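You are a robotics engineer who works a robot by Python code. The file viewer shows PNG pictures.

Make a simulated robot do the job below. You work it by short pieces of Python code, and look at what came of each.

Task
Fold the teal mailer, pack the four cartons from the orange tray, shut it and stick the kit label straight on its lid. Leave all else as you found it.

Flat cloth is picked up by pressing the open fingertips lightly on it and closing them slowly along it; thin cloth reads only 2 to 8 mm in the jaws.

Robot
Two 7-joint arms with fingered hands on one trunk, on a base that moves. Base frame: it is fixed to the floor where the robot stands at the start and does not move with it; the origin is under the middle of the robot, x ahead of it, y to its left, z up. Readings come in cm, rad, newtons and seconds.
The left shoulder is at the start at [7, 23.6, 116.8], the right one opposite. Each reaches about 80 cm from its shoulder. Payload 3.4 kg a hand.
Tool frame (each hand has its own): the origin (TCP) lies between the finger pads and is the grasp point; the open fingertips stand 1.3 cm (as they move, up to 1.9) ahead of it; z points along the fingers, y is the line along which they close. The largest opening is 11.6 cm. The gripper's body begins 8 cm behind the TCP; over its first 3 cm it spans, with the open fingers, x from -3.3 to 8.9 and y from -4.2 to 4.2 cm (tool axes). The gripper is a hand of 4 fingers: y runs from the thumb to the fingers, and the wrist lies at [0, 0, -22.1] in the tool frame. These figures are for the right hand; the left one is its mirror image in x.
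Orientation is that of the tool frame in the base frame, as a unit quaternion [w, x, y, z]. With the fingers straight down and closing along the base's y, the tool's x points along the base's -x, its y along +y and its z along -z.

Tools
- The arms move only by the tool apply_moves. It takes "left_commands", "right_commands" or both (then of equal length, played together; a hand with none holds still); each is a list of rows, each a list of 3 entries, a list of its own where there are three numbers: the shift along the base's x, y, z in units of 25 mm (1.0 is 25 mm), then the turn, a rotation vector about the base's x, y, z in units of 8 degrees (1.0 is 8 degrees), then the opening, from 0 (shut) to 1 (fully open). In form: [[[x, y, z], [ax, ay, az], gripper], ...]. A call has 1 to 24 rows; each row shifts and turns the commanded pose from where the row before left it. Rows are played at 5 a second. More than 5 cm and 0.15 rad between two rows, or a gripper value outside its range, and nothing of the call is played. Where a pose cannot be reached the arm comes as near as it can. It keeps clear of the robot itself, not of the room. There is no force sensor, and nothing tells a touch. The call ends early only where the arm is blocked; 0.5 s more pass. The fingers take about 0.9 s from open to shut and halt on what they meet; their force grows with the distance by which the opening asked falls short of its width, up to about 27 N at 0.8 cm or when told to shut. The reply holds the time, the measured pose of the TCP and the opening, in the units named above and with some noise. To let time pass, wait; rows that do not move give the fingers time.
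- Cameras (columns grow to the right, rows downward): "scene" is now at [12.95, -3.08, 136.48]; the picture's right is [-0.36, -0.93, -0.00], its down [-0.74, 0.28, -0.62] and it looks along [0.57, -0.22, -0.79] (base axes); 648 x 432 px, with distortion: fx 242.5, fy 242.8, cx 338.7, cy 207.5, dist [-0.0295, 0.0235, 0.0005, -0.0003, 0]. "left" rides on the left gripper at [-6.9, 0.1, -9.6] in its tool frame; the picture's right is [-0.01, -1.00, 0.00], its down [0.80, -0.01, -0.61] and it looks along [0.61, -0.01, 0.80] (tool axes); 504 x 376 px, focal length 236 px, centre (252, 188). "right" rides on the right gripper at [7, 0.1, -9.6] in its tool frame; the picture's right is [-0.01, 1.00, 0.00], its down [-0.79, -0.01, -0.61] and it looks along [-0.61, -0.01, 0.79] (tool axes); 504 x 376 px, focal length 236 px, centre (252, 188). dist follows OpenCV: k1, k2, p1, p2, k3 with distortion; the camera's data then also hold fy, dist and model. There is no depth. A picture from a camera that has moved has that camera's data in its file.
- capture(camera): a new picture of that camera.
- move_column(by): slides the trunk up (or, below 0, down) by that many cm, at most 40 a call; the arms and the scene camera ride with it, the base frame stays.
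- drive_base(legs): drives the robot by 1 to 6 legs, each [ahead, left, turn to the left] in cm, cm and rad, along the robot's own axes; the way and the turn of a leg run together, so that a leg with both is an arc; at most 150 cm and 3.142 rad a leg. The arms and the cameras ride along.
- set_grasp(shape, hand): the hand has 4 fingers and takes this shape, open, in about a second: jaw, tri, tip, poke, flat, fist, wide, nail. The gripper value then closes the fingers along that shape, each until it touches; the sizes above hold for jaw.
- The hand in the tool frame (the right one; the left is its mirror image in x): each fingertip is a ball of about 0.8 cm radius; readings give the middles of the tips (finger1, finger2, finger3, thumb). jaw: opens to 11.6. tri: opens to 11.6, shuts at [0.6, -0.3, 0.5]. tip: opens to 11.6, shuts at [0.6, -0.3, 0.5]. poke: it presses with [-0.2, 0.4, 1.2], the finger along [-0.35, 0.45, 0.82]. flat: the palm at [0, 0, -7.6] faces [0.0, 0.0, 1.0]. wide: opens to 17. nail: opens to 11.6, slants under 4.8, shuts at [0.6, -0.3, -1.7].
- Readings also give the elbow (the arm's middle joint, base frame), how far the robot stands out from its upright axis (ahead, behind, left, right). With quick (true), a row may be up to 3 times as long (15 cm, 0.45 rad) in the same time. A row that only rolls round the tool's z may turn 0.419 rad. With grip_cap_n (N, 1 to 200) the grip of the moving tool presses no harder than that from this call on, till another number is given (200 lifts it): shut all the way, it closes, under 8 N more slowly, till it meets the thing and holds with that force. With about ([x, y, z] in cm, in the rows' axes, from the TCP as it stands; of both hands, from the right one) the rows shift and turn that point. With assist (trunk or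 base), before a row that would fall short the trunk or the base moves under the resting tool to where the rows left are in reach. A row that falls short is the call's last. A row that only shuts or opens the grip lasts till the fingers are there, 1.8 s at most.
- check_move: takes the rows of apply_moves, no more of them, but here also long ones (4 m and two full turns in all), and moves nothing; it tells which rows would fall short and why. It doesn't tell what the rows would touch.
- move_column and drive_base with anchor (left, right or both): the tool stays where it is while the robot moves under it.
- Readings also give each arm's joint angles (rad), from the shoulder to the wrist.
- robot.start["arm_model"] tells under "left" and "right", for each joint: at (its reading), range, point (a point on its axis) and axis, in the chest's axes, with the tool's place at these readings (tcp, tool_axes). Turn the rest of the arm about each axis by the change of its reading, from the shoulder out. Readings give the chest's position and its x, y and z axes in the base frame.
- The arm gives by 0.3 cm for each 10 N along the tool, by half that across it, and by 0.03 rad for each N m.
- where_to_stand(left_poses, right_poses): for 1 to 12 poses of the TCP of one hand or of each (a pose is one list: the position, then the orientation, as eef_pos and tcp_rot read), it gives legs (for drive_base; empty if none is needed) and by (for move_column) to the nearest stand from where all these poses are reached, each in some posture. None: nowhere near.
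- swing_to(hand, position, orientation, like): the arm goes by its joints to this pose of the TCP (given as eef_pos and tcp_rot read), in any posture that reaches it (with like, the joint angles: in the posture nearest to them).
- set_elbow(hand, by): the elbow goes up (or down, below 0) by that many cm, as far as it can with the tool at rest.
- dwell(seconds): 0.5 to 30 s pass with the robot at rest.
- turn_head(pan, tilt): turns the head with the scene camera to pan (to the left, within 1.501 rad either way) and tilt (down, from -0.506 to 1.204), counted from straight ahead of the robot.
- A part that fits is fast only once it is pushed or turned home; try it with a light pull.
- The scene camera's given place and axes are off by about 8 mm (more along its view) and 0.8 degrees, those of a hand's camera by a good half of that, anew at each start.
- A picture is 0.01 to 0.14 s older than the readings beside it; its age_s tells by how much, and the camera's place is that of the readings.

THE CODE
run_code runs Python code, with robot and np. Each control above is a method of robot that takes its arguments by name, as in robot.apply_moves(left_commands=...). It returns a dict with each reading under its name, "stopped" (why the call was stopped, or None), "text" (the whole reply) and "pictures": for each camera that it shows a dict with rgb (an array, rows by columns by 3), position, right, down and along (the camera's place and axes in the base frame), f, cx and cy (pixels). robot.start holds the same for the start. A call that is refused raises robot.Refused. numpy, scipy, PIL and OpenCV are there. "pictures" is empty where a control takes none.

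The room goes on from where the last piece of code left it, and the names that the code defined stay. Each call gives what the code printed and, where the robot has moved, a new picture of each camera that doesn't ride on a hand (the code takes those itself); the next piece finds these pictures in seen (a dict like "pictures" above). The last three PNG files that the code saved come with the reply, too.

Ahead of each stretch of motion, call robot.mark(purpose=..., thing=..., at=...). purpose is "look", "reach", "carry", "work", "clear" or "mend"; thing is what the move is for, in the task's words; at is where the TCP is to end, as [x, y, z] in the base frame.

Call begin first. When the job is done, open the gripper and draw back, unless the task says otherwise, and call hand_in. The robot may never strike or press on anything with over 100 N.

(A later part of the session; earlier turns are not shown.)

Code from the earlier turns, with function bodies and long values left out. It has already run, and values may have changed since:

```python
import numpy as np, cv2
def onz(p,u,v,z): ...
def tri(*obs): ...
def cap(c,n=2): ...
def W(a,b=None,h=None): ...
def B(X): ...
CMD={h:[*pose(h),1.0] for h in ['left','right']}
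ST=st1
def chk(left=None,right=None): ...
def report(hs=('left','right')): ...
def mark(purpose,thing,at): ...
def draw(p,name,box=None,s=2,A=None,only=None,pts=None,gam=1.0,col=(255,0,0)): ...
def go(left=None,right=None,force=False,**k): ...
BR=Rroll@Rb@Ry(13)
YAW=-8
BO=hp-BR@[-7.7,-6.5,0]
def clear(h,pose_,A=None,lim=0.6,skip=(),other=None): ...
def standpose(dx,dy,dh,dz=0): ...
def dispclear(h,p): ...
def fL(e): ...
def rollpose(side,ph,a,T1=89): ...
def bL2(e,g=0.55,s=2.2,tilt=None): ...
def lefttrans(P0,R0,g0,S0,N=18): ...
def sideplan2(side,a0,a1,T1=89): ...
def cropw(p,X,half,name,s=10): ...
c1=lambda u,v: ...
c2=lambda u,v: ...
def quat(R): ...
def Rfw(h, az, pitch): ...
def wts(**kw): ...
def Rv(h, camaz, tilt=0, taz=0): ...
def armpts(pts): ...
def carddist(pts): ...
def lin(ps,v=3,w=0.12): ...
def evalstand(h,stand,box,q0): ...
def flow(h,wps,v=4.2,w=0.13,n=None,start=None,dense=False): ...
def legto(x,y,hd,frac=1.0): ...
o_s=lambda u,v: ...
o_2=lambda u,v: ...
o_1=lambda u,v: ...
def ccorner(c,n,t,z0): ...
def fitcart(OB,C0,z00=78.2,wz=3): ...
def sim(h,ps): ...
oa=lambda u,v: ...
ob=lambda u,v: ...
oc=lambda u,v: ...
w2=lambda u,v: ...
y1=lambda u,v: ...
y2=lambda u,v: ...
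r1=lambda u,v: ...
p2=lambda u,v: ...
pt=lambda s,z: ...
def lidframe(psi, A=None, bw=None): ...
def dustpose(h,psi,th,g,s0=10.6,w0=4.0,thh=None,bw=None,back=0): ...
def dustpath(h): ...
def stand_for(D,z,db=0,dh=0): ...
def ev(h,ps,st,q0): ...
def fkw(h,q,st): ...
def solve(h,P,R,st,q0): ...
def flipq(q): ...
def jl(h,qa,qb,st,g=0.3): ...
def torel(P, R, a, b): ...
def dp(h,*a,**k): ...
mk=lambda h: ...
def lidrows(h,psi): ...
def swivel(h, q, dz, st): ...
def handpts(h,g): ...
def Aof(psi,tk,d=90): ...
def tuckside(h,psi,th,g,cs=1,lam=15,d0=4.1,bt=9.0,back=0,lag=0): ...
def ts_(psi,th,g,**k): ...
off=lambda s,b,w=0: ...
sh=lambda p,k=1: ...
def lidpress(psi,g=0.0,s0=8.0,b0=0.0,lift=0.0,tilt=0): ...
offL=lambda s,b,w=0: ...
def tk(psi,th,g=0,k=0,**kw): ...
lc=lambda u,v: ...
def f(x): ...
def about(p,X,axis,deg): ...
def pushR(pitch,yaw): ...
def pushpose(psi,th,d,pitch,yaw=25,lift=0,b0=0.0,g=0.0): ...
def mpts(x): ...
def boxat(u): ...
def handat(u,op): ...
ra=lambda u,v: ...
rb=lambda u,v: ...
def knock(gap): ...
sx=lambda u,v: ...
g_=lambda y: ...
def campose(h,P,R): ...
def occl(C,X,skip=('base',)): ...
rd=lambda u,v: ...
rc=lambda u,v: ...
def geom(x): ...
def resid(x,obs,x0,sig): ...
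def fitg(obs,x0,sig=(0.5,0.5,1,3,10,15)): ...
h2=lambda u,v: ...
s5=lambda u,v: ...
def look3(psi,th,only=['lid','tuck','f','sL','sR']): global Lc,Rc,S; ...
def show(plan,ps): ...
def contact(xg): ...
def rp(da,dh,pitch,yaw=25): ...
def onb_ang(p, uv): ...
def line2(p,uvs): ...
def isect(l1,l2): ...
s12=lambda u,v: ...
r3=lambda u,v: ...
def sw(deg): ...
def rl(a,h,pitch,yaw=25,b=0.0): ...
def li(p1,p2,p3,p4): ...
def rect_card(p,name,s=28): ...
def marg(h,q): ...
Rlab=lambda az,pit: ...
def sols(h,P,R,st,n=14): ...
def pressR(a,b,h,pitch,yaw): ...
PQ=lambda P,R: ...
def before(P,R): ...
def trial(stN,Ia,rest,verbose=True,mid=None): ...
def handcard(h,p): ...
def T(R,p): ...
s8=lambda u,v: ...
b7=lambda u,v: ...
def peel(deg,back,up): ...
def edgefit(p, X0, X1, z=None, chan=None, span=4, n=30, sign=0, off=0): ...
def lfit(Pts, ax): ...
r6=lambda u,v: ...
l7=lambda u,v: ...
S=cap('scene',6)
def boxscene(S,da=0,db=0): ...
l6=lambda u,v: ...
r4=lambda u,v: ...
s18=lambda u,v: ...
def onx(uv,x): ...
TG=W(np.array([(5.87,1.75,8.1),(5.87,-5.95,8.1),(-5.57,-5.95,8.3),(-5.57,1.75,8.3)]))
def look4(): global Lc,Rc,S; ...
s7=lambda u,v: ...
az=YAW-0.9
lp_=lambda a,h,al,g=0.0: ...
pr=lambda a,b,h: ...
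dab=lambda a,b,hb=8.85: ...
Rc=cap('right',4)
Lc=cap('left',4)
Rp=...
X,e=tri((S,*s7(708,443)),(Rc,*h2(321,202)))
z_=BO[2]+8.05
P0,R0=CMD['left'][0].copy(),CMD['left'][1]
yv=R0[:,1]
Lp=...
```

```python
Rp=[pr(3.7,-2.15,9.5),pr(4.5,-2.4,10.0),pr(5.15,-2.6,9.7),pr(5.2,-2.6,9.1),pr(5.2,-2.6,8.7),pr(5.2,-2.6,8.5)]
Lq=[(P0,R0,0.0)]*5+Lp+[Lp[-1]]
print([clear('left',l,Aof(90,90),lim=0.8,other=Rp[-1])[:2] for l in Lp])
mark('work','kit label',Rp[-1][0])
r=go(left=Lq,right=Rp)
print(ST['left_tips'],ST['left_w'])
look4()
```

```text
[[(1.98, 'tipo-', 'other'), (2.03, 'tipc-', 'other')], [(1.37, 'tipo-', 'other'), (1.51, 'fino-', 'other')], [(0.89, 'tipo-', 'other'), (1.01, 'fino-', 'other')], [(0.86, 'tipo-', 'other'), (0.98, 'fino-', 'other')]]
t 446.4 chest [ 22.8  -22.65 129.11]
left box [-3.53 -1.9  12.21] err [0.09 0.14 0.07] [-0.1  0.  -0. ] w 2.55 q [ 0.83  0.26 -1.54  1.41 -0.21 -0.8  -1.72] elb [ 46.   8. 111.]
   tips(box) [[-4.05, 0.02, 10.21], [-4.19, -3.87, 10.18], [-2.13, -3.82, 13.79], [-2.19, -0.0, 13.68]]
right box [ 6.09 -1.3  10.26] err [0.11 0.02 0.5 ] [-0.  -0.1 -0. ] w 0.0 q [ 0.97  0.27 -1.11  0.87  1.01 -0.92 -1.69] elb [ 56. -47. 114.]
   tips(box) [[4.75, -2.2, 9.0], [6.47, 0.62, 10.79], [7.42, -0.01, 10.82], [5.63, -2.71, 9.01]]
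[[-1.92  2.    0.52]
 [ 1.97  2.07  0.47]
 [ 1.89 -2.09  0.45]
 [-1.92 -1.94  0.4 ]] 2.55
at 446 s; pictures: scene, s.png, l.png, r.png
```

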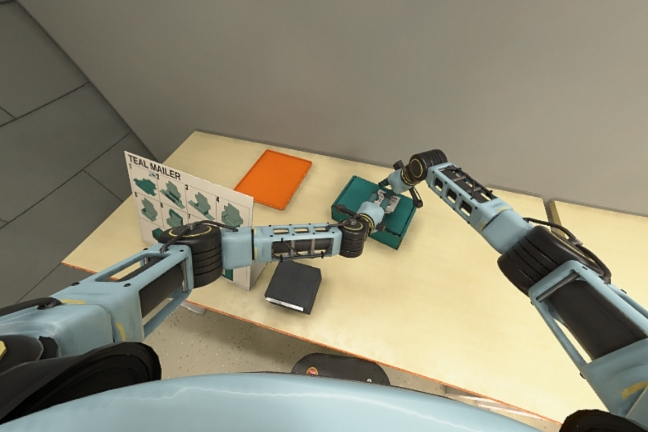

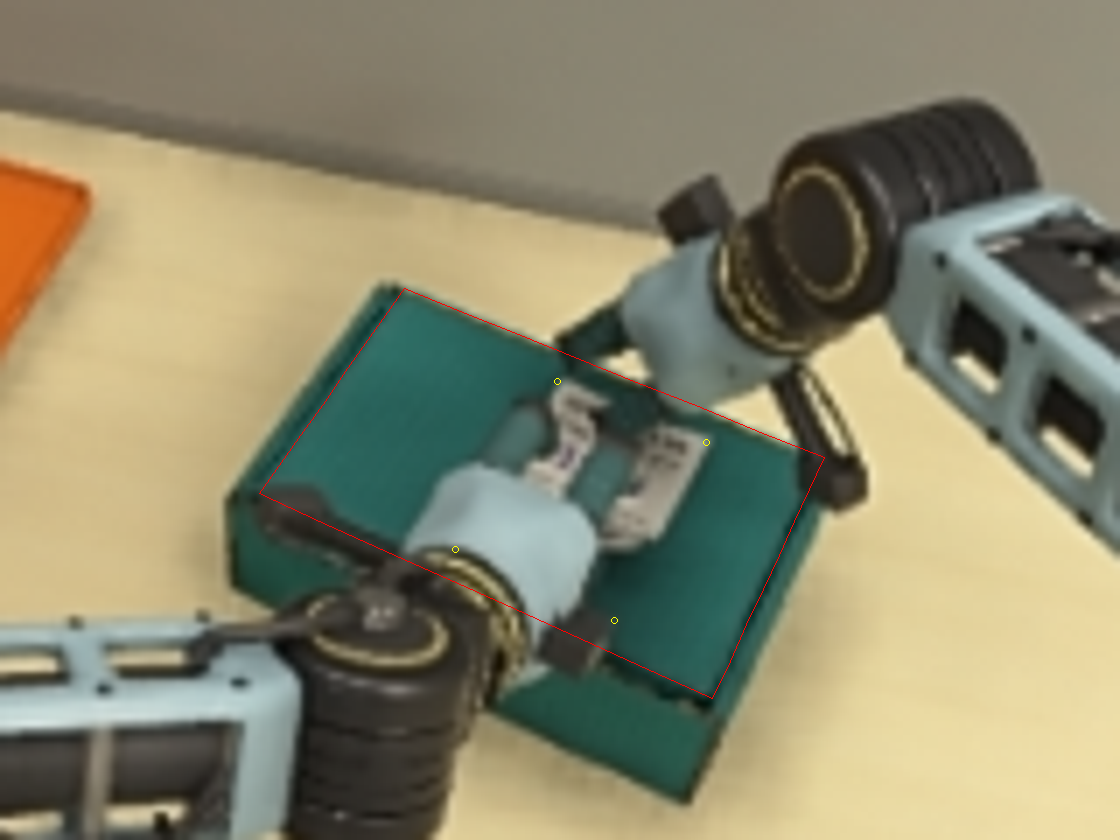

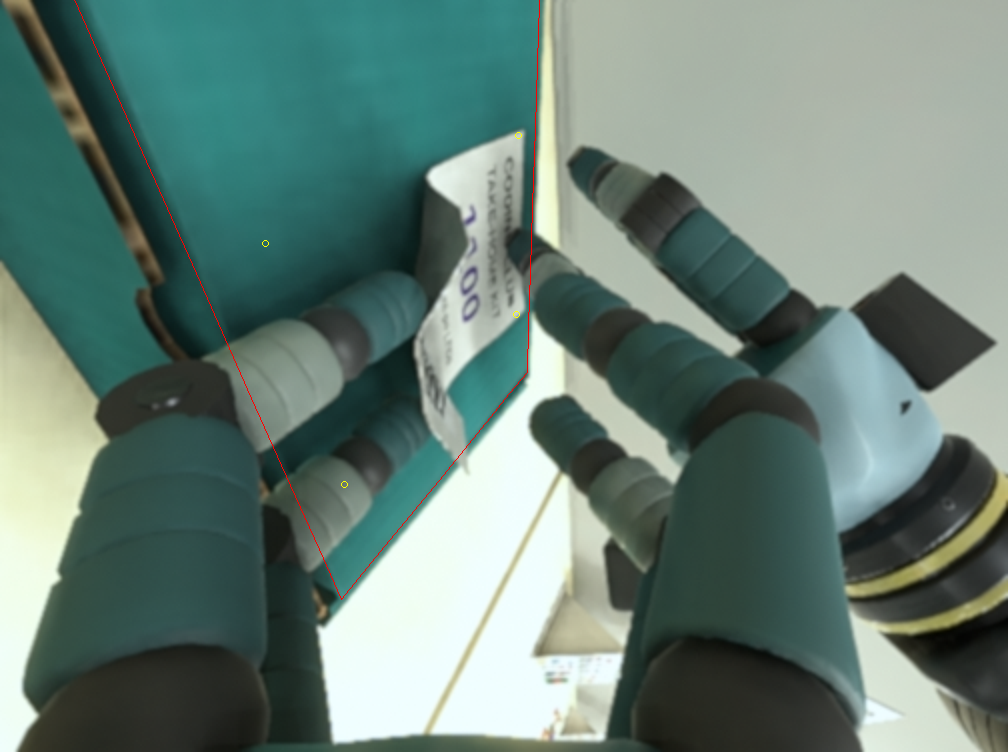

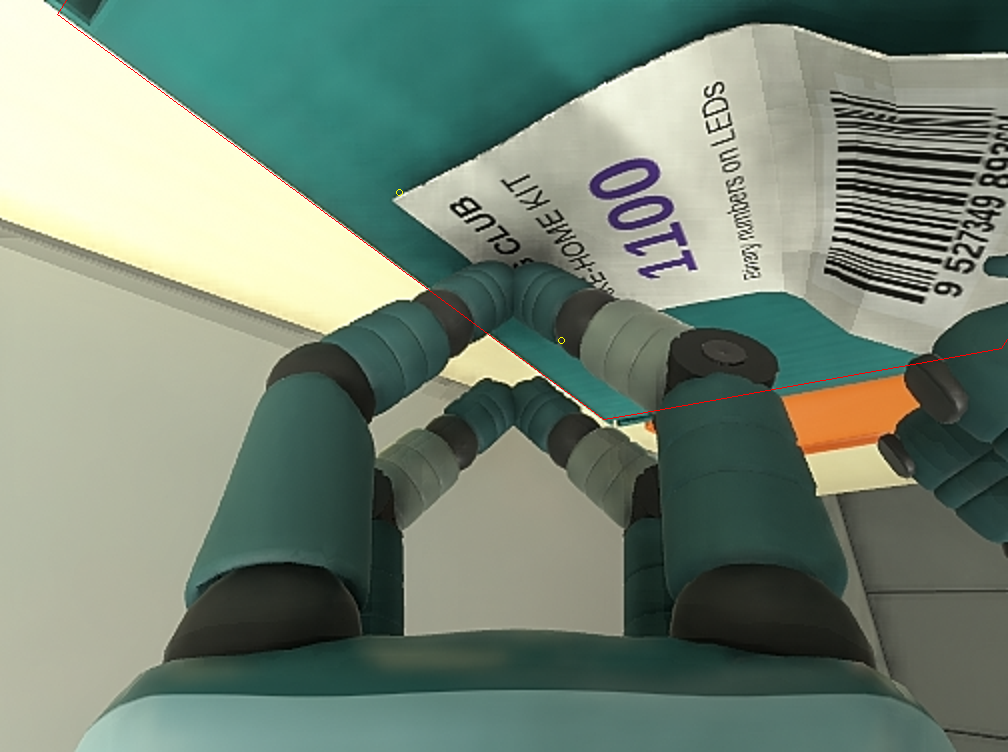

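```python
P1=CMD['left'][0].copy();ea=BR[:,0]
Lp=[(P1-ea*d+[0,0,0.0],R0,0.22) for d in (0.25,0.6,0.9)]
mark('clear','kit label',Lp[-1][0])
r=go(left=Lp)
print(ST['left_tips'],ST['left_w'])
look4()
```

```text
t 447.6 chest [ 22.91 -22.61 129.19]
left box [-4.16 -1.99 12.03] err [ 0.33 -0.02 -0.11] [-0.3 -0.1 -0.1] w 2.57 q [ 0.82  0.28 -1.55  1.44 -0.23 -0.81 -1.71] elb [ 46.   8. 111.]
   tips(box) [[-4.85, -0.04, 9.74], [-4.82, -3.96, 10.01], [-2.77, -3.9, 13.63], [-2.82, -0.09, 13.51]]
right box [ 6.11 -1.3  10.25] err [0.13 0.01 0.49] [ 0.   0.1 -0.1] w 0.0 q [ 0.97  0.27 -1.11  0.88  1.01 -0.92 -1.69] elb [ 56. -47. 115.]
   tips(box) [[4.76, -2.2, 9.0], [6.49, 0.61, 10.78], [7.44, -0.02, 10.81], [5.64, -2.71, 9.0]]
[[-1.95  2.34  0.51]
 [ 1.97  2.07  0.47]
 [ 1.89 -2.09  0.45]
 [-1.92 -1.94  0.4 ]] 2.57
at 448 s; pictures: scene, s.png, l.png, r.png
```

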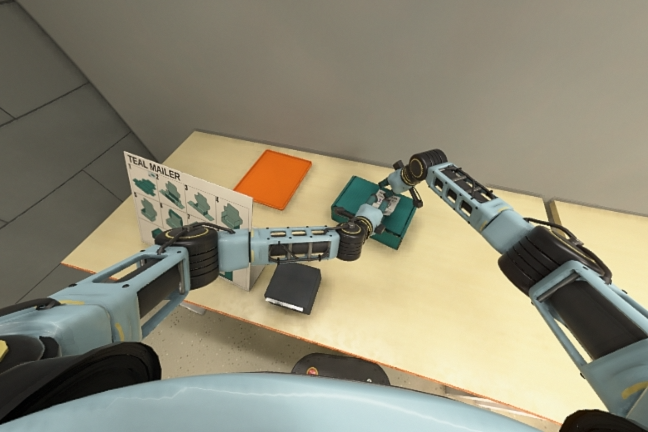

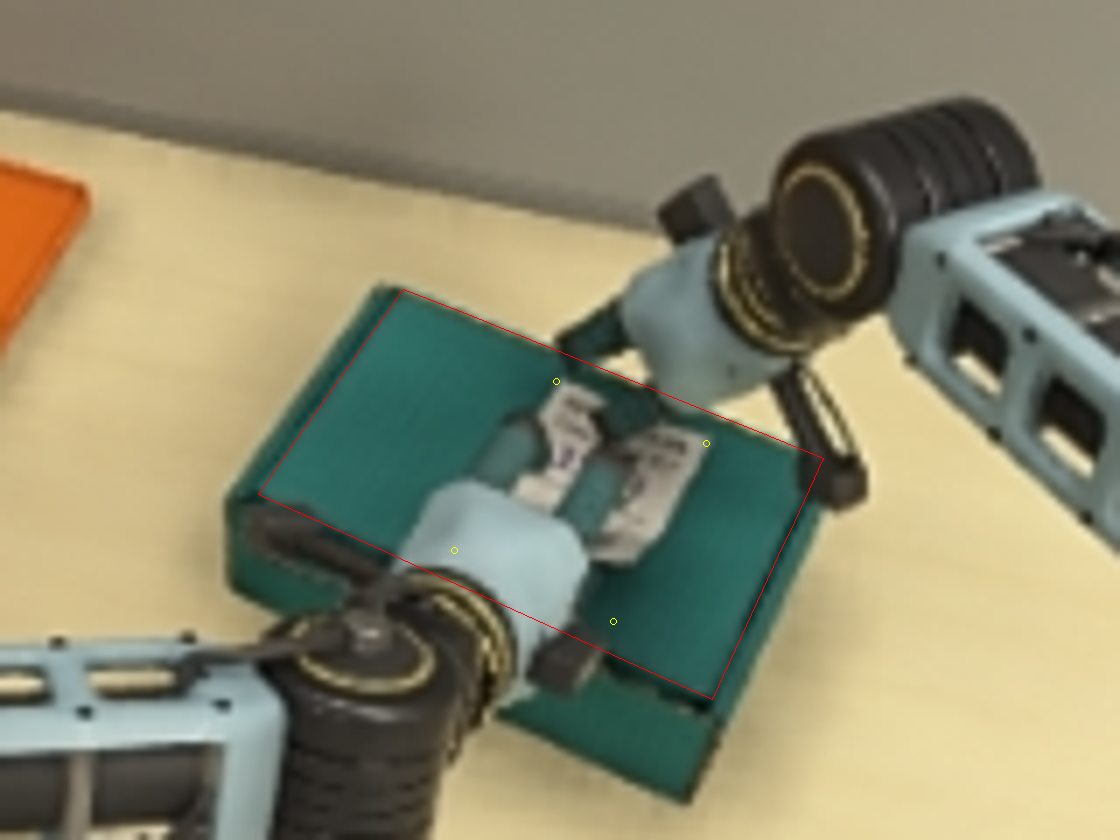

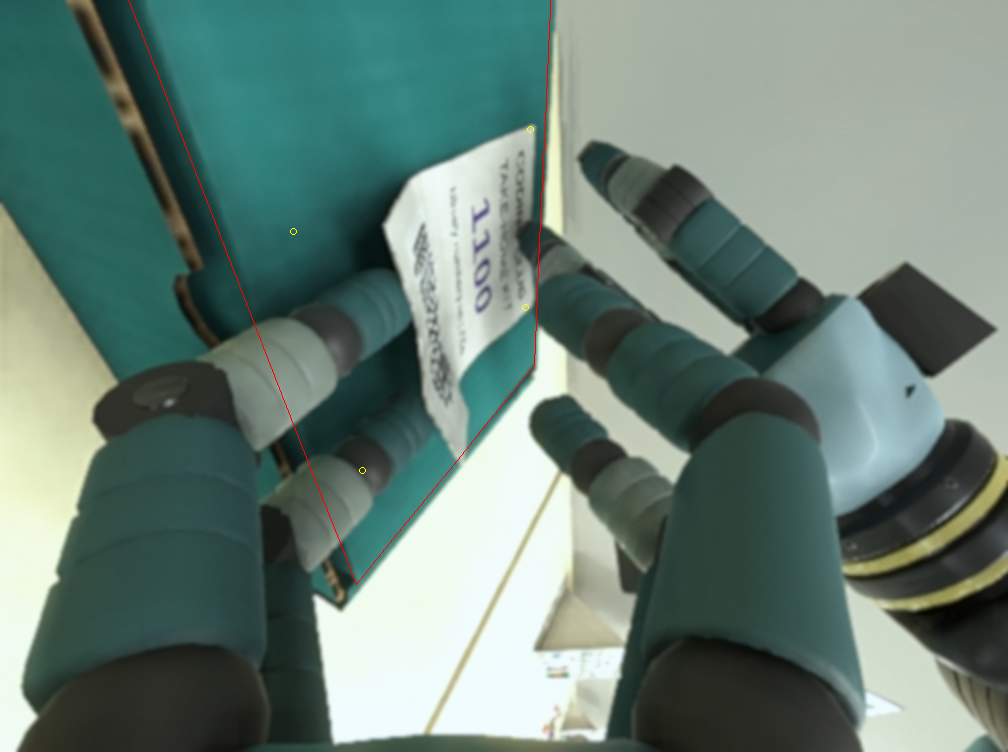

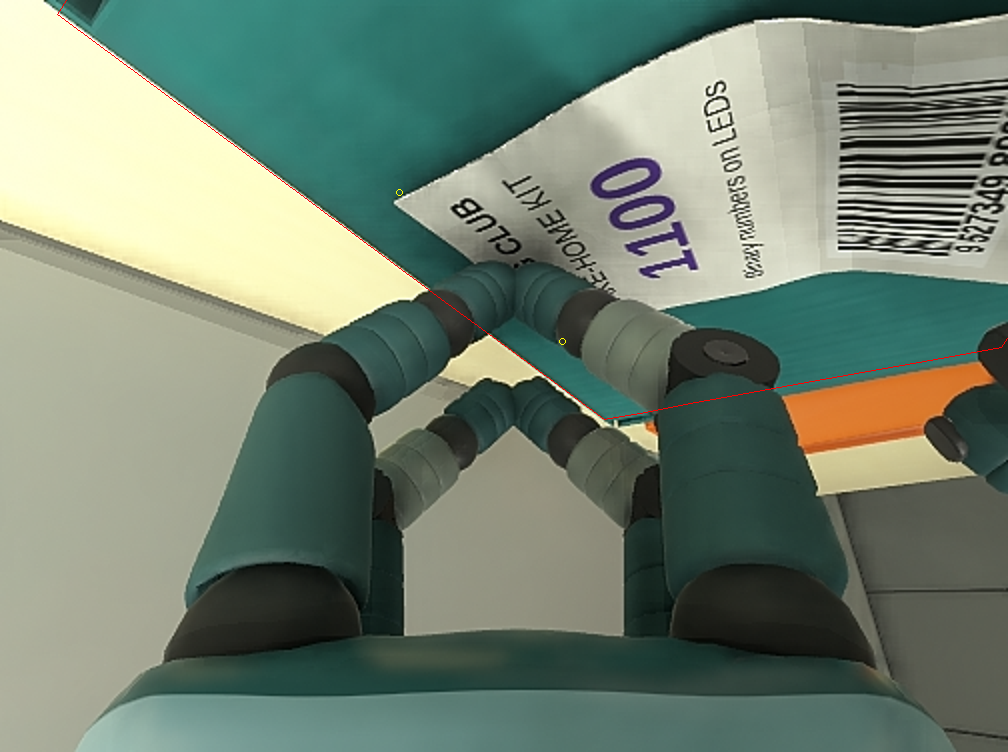

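```python
P2=CMD['left'][0].copy()
Rp=[pr(5.2,-2.6,8.2),pr(5.2,-2.6,7.95),pr(5.2,-2.6,7.9)]
Lp=[(P2,R0,0.22)]*2+[(P2-ea*d,R0,0.22) for d in (0.15,0.35,0.55,0.7)]
mark('clear','kit label',Lp[-1][0])
r=go(left=Lp,right=Rp)
print(ST['left_tips'],ST['left_w'])
look4()
```

```text
t 449.5 chest [ 22.7  -22.6  129.19]
left box [-4.99 -2.03 12.13] err [ 0.19 -0.02 -0.  ] [-0.  -0.1 -0.1] w 2.57 q [ 0.81  0.29 -1.55  1.48 -0.23 -0.83 -1.71] elb [ 45.   9. 110.]
   tips(box) [[-5.58, -0.14, 10.08], [-5.65, -3.99, 10.11], [-3.59, -3.94, 13.72], [-3.65, -0.13, 13.62]]
right box [ 6.08 -1.28 10.21] err [0.11 0.03 1.05] [-0.1 -0.1 -0.1] w 0.0 q [ 0.97  0.26 -1.1   0.85  1.02 -0.91 -1.7 ] elb [ 56. -47. 115.]
   tips(box) [[4.74, -2.18, 8.95], [6.47, 0.63, 10.74], [7.42, 0.0, 10.77], [5.62, -2.7, 8.96]]
[[-1.88  2.09  0.49]
 [ 1.97  2.07  0.47]
 [ 1.89 -2.09  0.45]
 [-1.92 -1.94  0.4 ]] 2.57
at 450 s; pictures: scene, s.png, l.png, r.png
```

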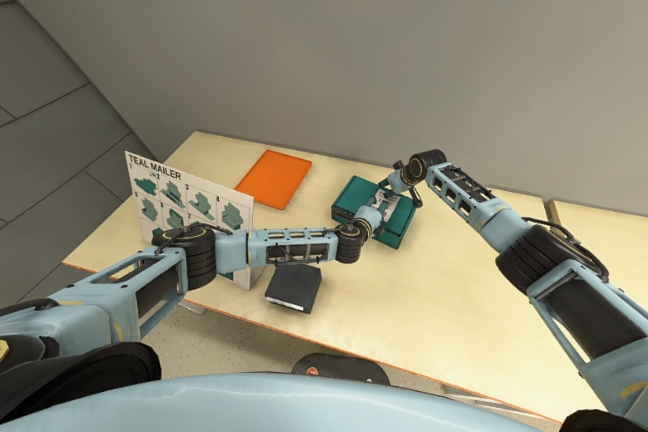

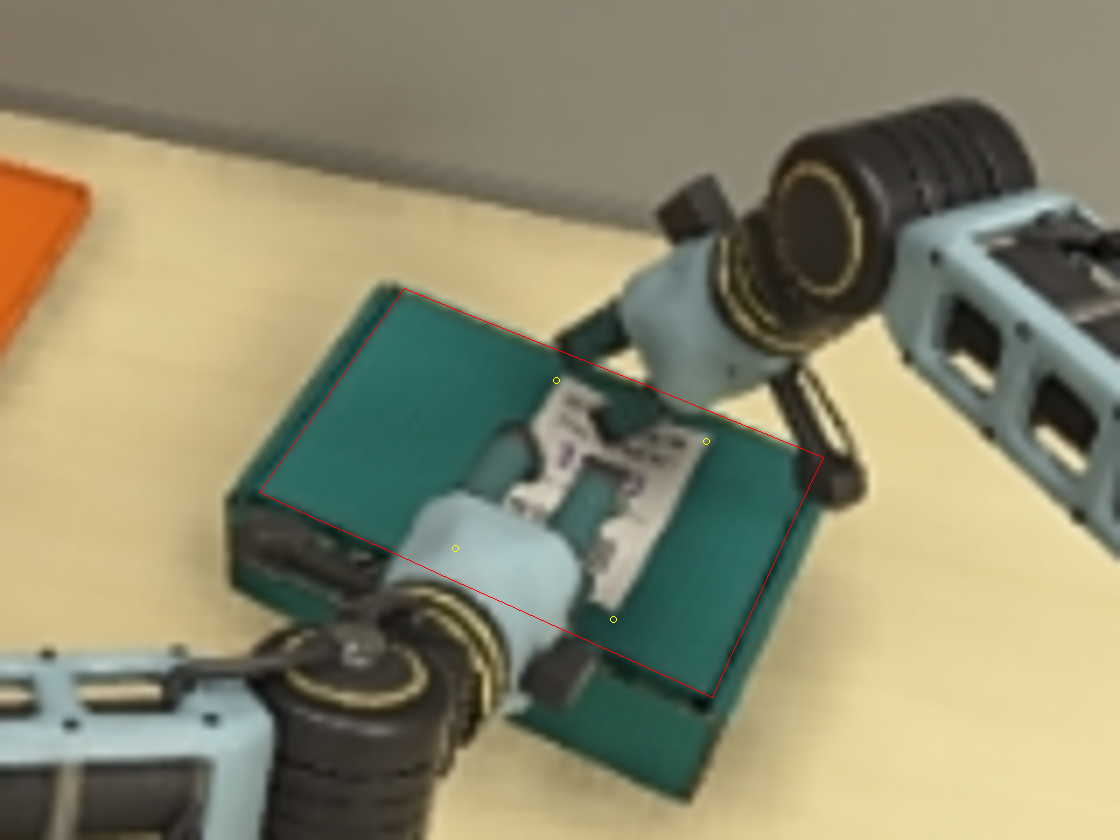

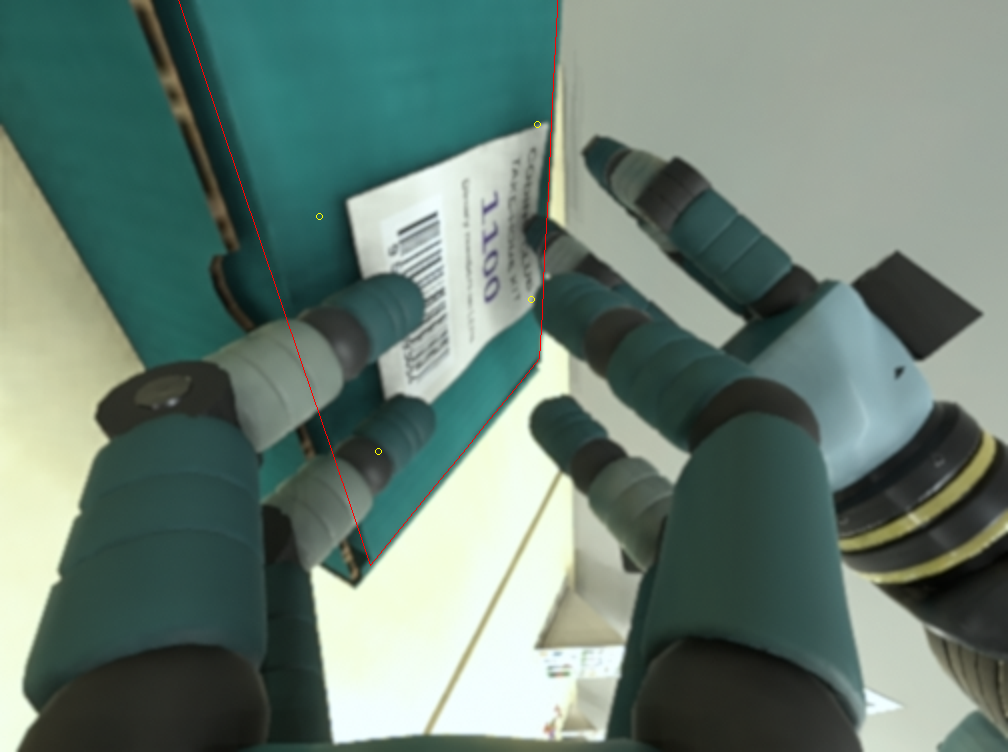

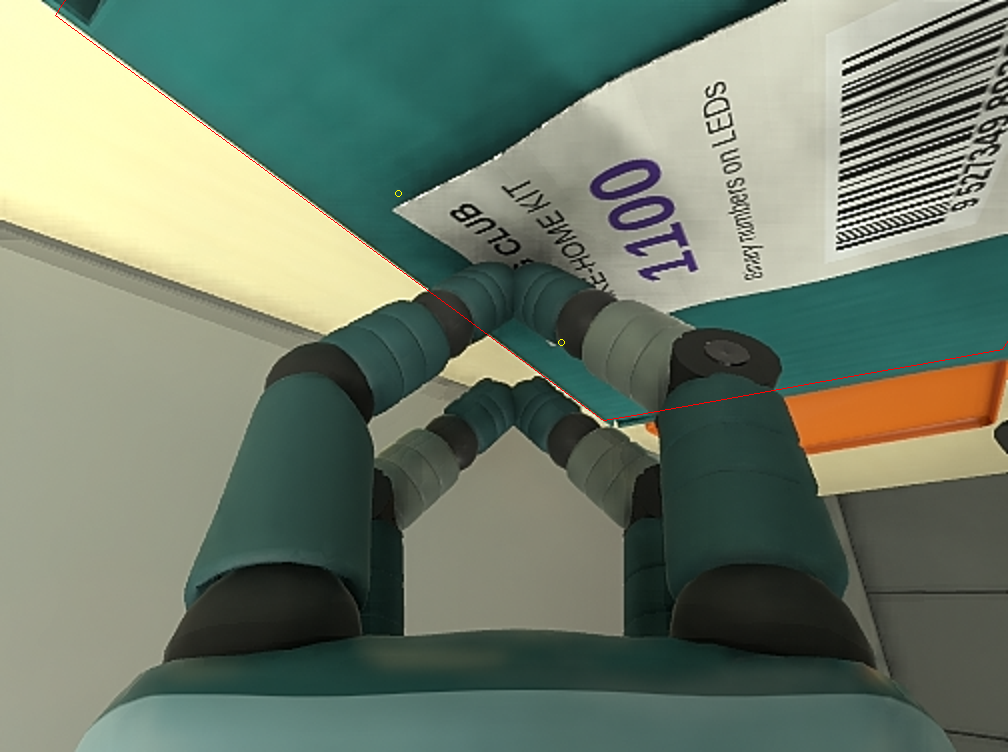

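```python
P3=CMD['left'][0].copy()
wl=[(P3-ea*2.5+[0,0,2.0],R0,0.25),(W(-15,0.5,19.5),Rlab(YAW,18),0.4),(W(-27,4,20.5),Rlab(YAW+4,6),0.6)]
Lp=flow('left',wl,v=3.6,w=0.1)
sm=lambda a,h,g=0.0,b=-2.15:(W(a,b,h)-pushR(62,12)@np.array([1.9,0,0.42]),pushR(62,12),g)
wr=[pr(5.2,-2.6,10.2),(sm(4.3,12.5)[0],pushR(62,40),0.0),sm(4.3,12.0)]
Rp=flow('right',wr,v=1.6,w=0.13,n=len(Lp))
print(len(Lp),[clear('left',l,Aof(90,90),lim=1.5,other=r_)[:1] for l,r_ in zip(Lp,Rp)])
Q,E_,C,EL=ev('left',Lp,standpose(0,0,0),ST['left_q']);print(C.min().round(1),min(handcard('left',p) for p in Lp).round(1),E_.max().round(2),Q[-1].round(2))
print(clear('right',sm(-3.4,9.0,0.45),Aof(90,90),lim=3,other=Lp[-1])[:8])
t=chk(left=Lp,right=Rp+[sm(4.3,8.6),sm(0.4,8.6),sm(-3.4,8.6)])
if 'every row' in t and C.min()>9:
    mark('clear','kit label',Lp[-1][0])
    r=go(left=Lp,right=Rp)
    look4()
```

```text
9 [[], [], [], [], [], [], [], [], []]
14.8 11.1 0.0 [ 0.48  0.91 -1.73  2.22 -1.19 -1.22 -1.3 ]
[(0.34, 'tipc+', 'lid'), (0.34, 'tipc-', 'lid'), (1.07, 'finc+', 'lid'), (1.07, 'finc-', 'lid'), (1.99, 'finc+', 'tuck'), (2.04, 'tipc+', 'tuck'), (2.13, 'tipo+', 'lid'), (2.13, 'tipo-', 'lid')]
check: every row is in reach
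left fingertips at the last pose, as now bent (base frame): [[59.3, -8.4, 96.4], [58.6, -12.2, 96.4], [58.9, -12.2, 100.6], [59.7, -8.5, 100.5]]
right fingertips at the last pose, as now bent (base frame): [[79.7, -22.1, 86.7], [83.1, -22.3, 88.4], [83.0, -23.5, 88.4], [79.7, -23.2, 86.7]]
t 452.5 chest [ 23.09 -22.38 129.18]
left box [-26.85   4.06  20.36] err [ 0.16  0.02 -0.14] [0.  0.1 0. ] w 6.85 q [ 0.44  0.92 -1.7   2.22 -1.22 -1.22 -1.31] elb [ 32.  22. 112.]
   tips(box) [[-26.95, 5.95, 16.1], [-26.77, 2.21, 16.11], [-25.93, 2.28, 24.63], [-26.07, 6.0, 24.65]]
right box [ 5.93 -1.92 13.22] err [ 0.15 -0.12 -0.05] [ 0.2 -0.2  0.2] w 0.0 q [ 0.99  0.2  -1.15  1.02  0.54 -1.2  -0.57] elb [ 56. -45. 115.]
   tips(box) [[4.35, -1.58, 11.95], [7.56, -0.86, 13.75], [7.78, -1.98, 13.78], [4.6, -2.57, 11.96]]
at 452 s; pictures: scene, s.png, l.png, r.png
```

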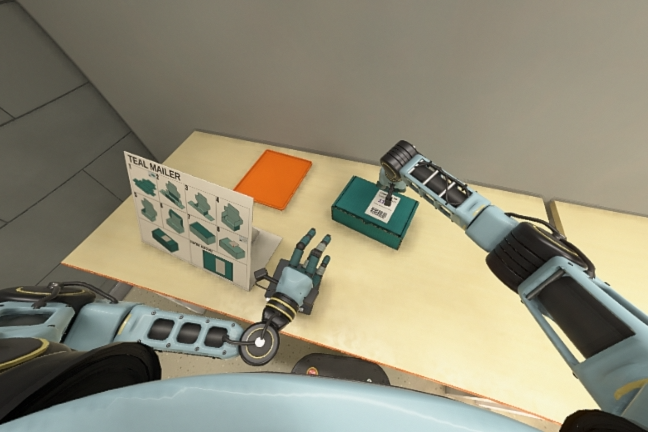

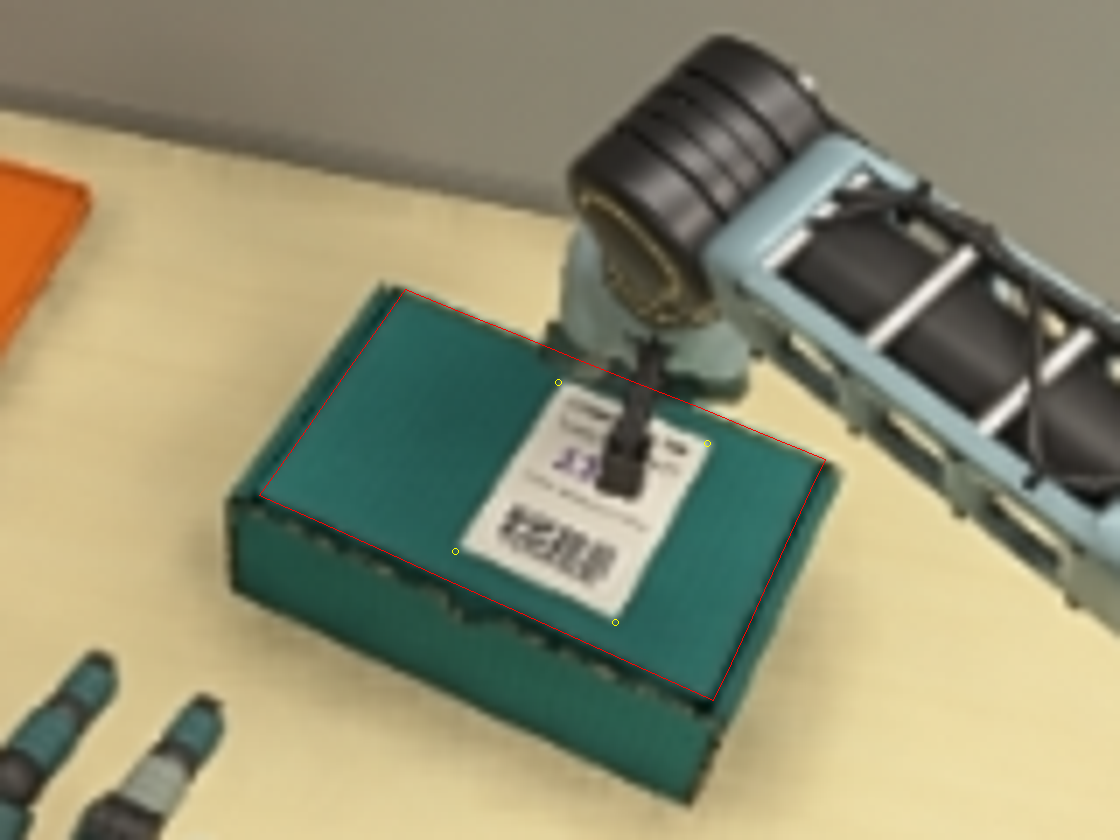

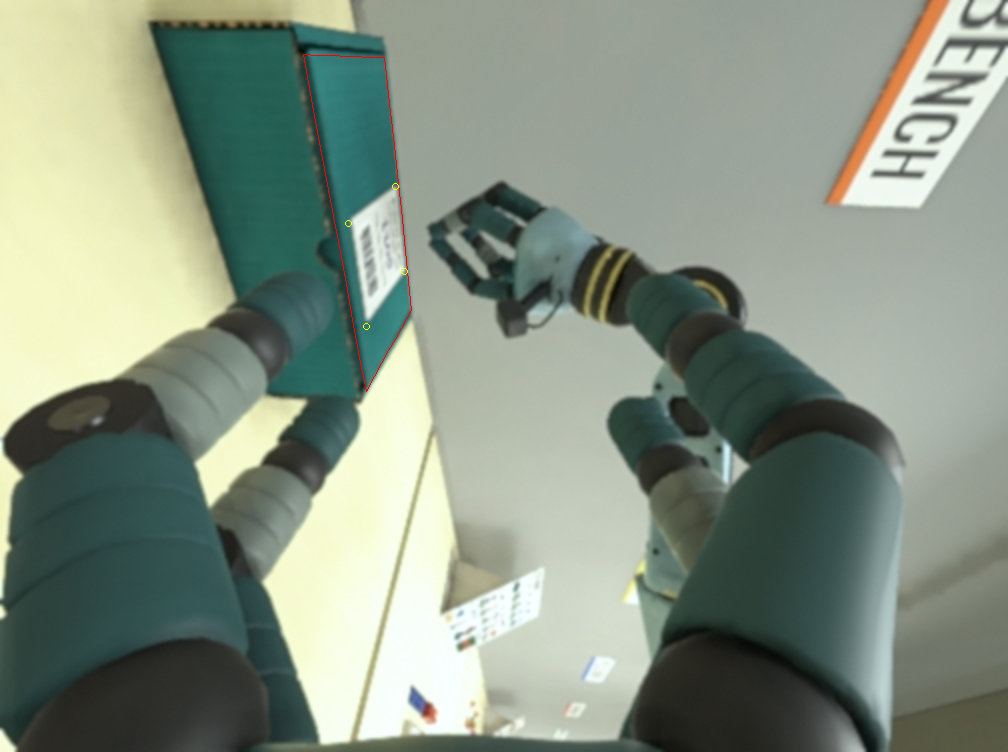

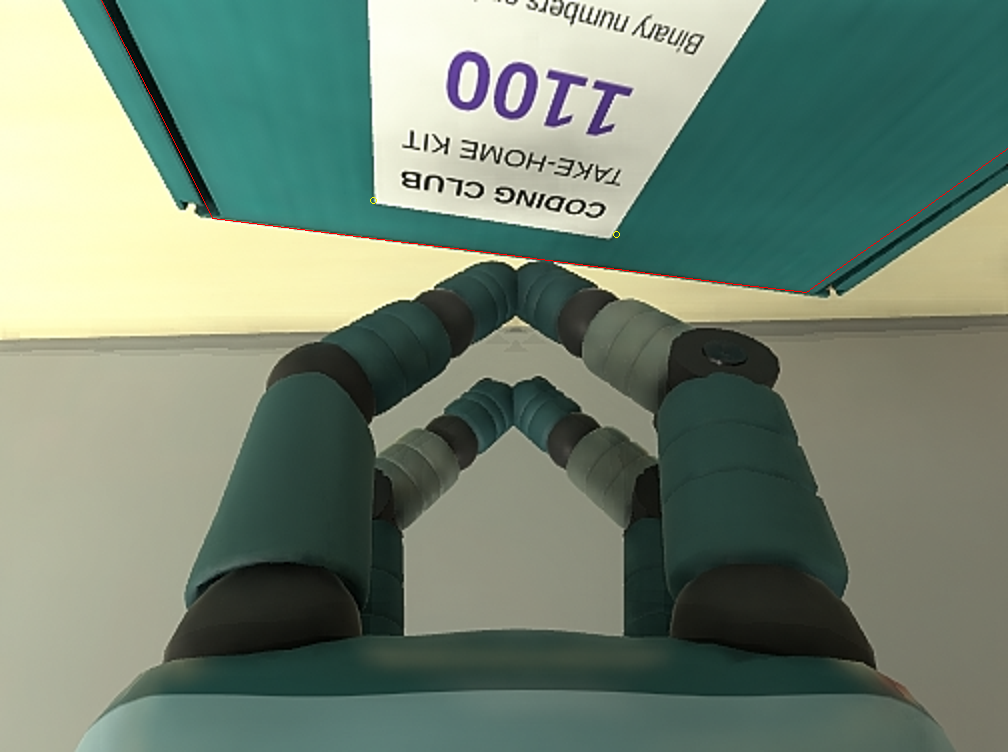

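```python
z_=BO[2]+8.05
def meas():
    print('R far',lfit(edgefit(Rc,onz(Rc,*h2(390,206),z_),onz(Rc,*h2(598,237),z_),span=2),1),'lid back',lfit(edgefit(Rc,W(7.95,-10,7.85),W(7.95,-3,7.85),span=3),1))
    print('R right',lfit(edgefit(Rc,onz(Rc,*h2(375,190),z_),onz(Rc,*h2(369,15),z_),span=3),0),'left',lfit(edgefit(Rc,onz(Rc,*h2(618,226),z_),onz(Rc,*h2(758,14),z_),span=3),0))
meas()
print('S left',lfit(edgefit(S,W(-4.5,1.6,8.1),W(5.5,1.6,8.1),span=2),0),'right',lfit(edgefit(S,W(-4.5,-6,8.1),W(5.5,-6,8.1),span=2),0),'near',lfit(edgefit(S,W(-5.3,-5.3,8.1),W(-5.3,1,8.1),span=2),1))
boxscene(S)
```

```text
R far (np.float64(6.12), np.float64(-1.0), np.float64(0.011), 29) lid back (np.float64(7.93), np.float64(-0.24), np.float64(0.013), 30)
R right (np.float64(-5.83), np.float64(-0.92), np.float64(0.008), 30) left (np.float64(1.87), np.float64(-1.97), np.float64(0.004), 30)
S left (np.float64(1.71), np.float64(-1.42), np.float64(0.018), 29) right (np.float64(-6.03), np.float64(-1.08), np.float64(0.024), 30) near (np.float64(-5.14), np.float64(-1.09), np.float64(0.029), 30)
{'back': (np.float64(7.95), np.float64(-0.05), np.float64(0.03), 25), 'frontbot': (np.float64(-7.72), np.float64(-0.24), np.float64(0.029), 29), 'left': (np.float64(12.24), np.float64(-0.06), np.float64(0.01), 26), 'right': (np.float64(-12.14), np.float64(0.05), np.float64(0.029), 30)}
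at 452 s; pictures: none, as the robot has not moved
```

```python
def stroke(a,hb):
    return [sm(a,9.9),sm(a,9.2),sm(a,hb),sm(a,hb,0.07),sm(a,hb,0.16),sm(a,hb,0.25),sm(a,hb,0.33),sm(a,hb,0.4)]
Rp=[sm(4.25,11.0)]+stroke(4.2,8.7)
mark('work','kit label',Rp[-1][0])
r=go(right=Rp,grip_cap_n=200)
print(ST['right_tips']);look4()
```

```text
t 456.8 chest [ 22.81 -22.52 129.08]
left box [-26.89   4.1   20.36] err [ 0.13  0.07 -0.14] [-0.   0.1  0. ] w 6.85 q [ 0.44  0.92 -1.7   2.22 -1.22 -1.21 -1.31] elb [ 32.  22. 112.]
   tips(box) [[-26.99, 5.98, 16.1], [-26.81, 2.25, 16.11], [-25.98, 2.32, 24.63], [-26.12, 6.04, 24.65]]
right box [ 5.69 -1.99 10.24] err [-0.   -0.16  0.27] [0.3 0.1 0.2] w 3.58 q [ 0.96  0.16 -1.16  0.92  0.52 -1.12 -0.58] elb [ 56. -44. 114.]
   tips(box) [[3.79, -0.16, 9.1], [7.0, 0.03, 11.05], [7.75, -3.31, 10.93], [4.8, -4.67, 9.13]]
[[ 1.84  2.19  0.33]
 [-1.88  1.71  0.09]
 [-1.86 -1.72  0.19]
 [ 1.78 -2.44  0.29]]
at 457 s; pictures: scene, s.png, l.png, r.png
```

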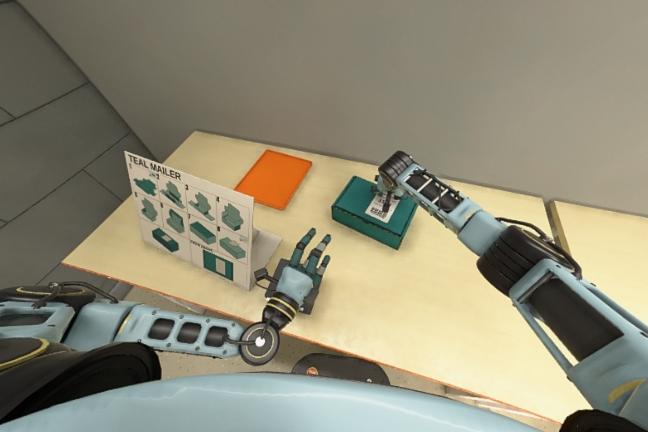

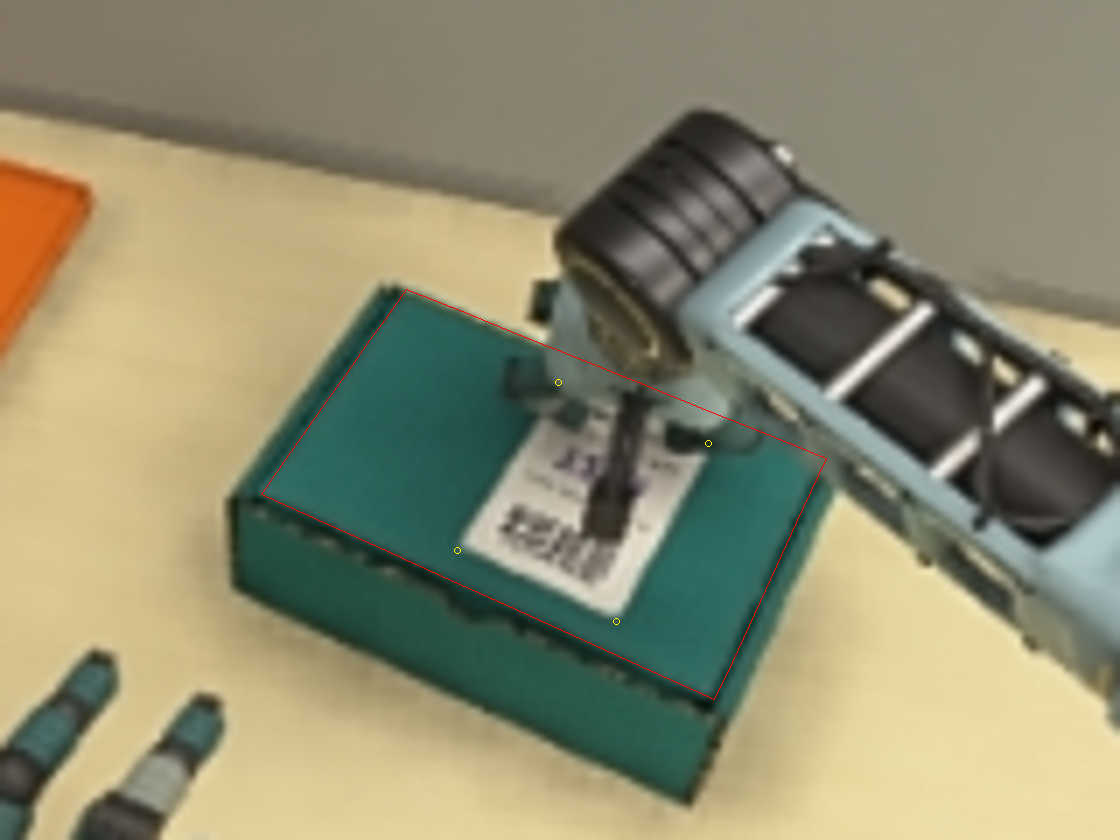

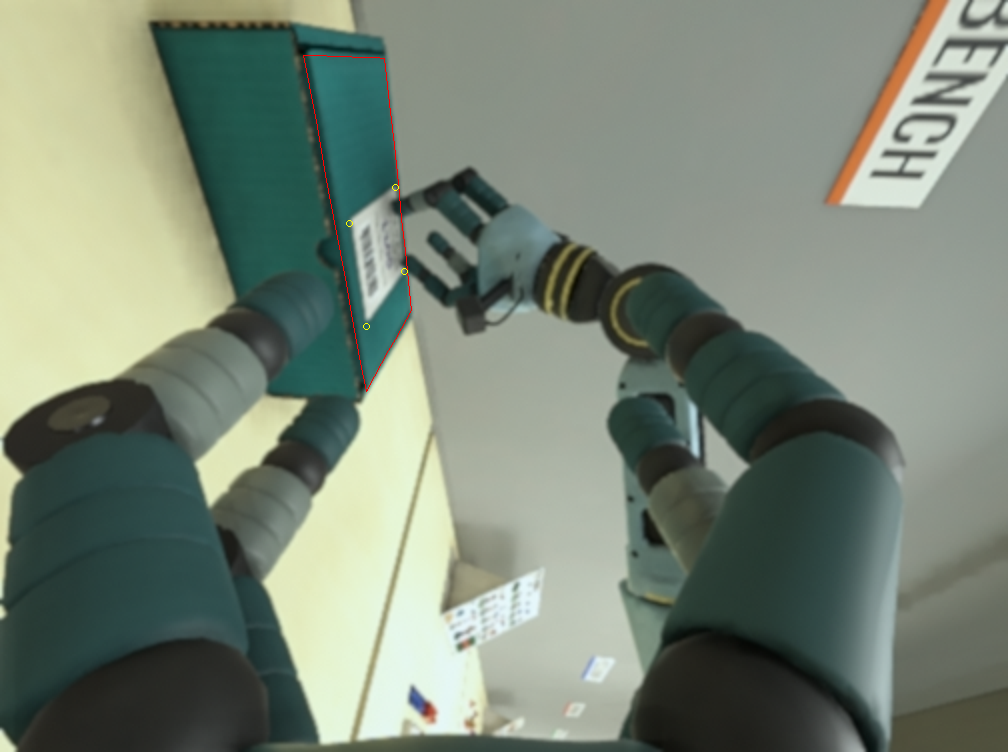

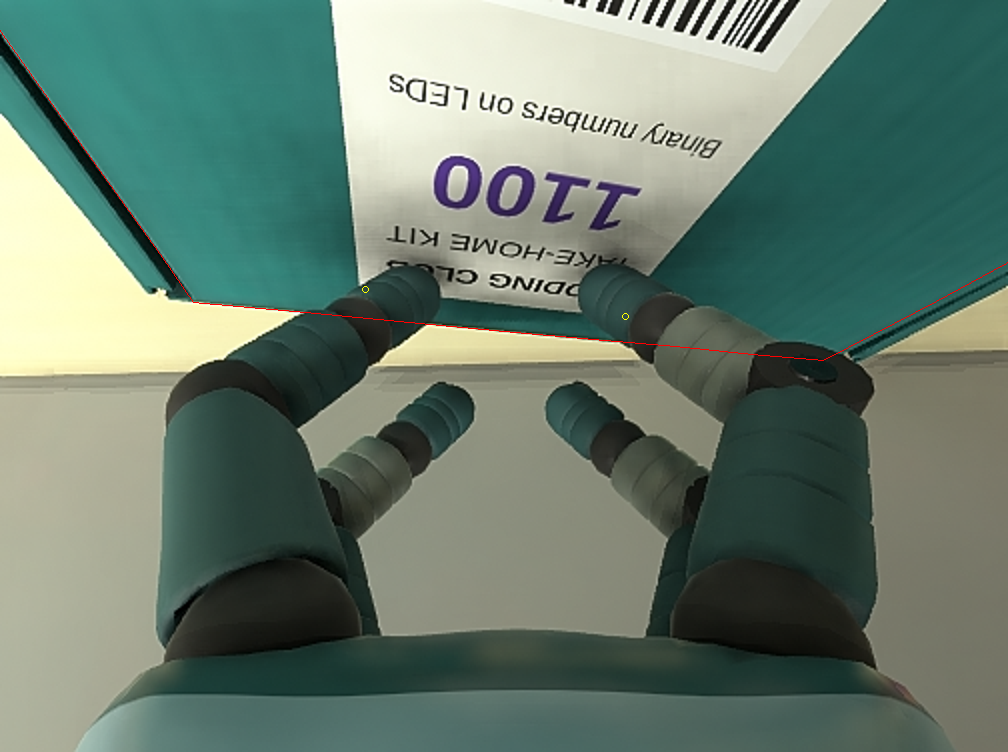

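```python
def stroke(a,hb):
    return [sm(a,9.8),sm(a,9.2),sm(a,hb),sm(a,hb,0.12),sm(a,hb,0.25),sm(a,hb,0.38),sm(a,hb,0.5)]
def hop(a0,a1): return [sm(a0,9.7,0.48),sm(a0*0.7+a1*0.3,10.4,0.25),sm(a0*0.25+a1*0.75,10.4,0.0)]
Rp=[sm(4.2,8.7,0.5)]+hop(4.2,0.45)+stroke(0.45,8.72)+hop(0.45,-3.3)+stroke(-3.3,8.78)
mark('work','kit label',Rp[-1][0])
r=go(right=Rp)
print(ST['right_tips']);look4()
```

```text
t 465.2 chest [ 22.86 -22.57 129.28]
left box [-27.06   3.96  20.56] err [-0.07 -0.02  0.06] [-0.   0.1 -0. ] w 6.85 q [ 0.44  0.92 -1.7   2.22 -1.22 -1.21 -1.31] elb [ 32.  22. 112.]
   tips(box) [[-27.16, 5.84, 16.3], [-26.98, 2.1, 16.31], [-26.14, 2.18, 24.83], [-26.28, 5.9, 24.85]]
right box [-1.82 -2.05 10.49] err [-0.03 -0.21  0.45] [-0.1  0.   0.2] w 5.61 q [ 0.86  0.27 -1.23  1.31  0.44 -1.3  -0.37] elb [ 54. -48. 112.]
   tips(box) [[-4.02, 1.14, 9.11], [-0.66, 1.91, 11.0], [0.79, -5.21, 10.96], [-2.38, -5.85, 9.22]]
[[ 1.94  3.59  0.52]
 [-1.98  3.63  0.47]
 [-1.88 -3.64  0.47]
 [ 1.79 -3.59  0.49]]
at 465 s; pictures: scene, s.png, l.png, r.png
```

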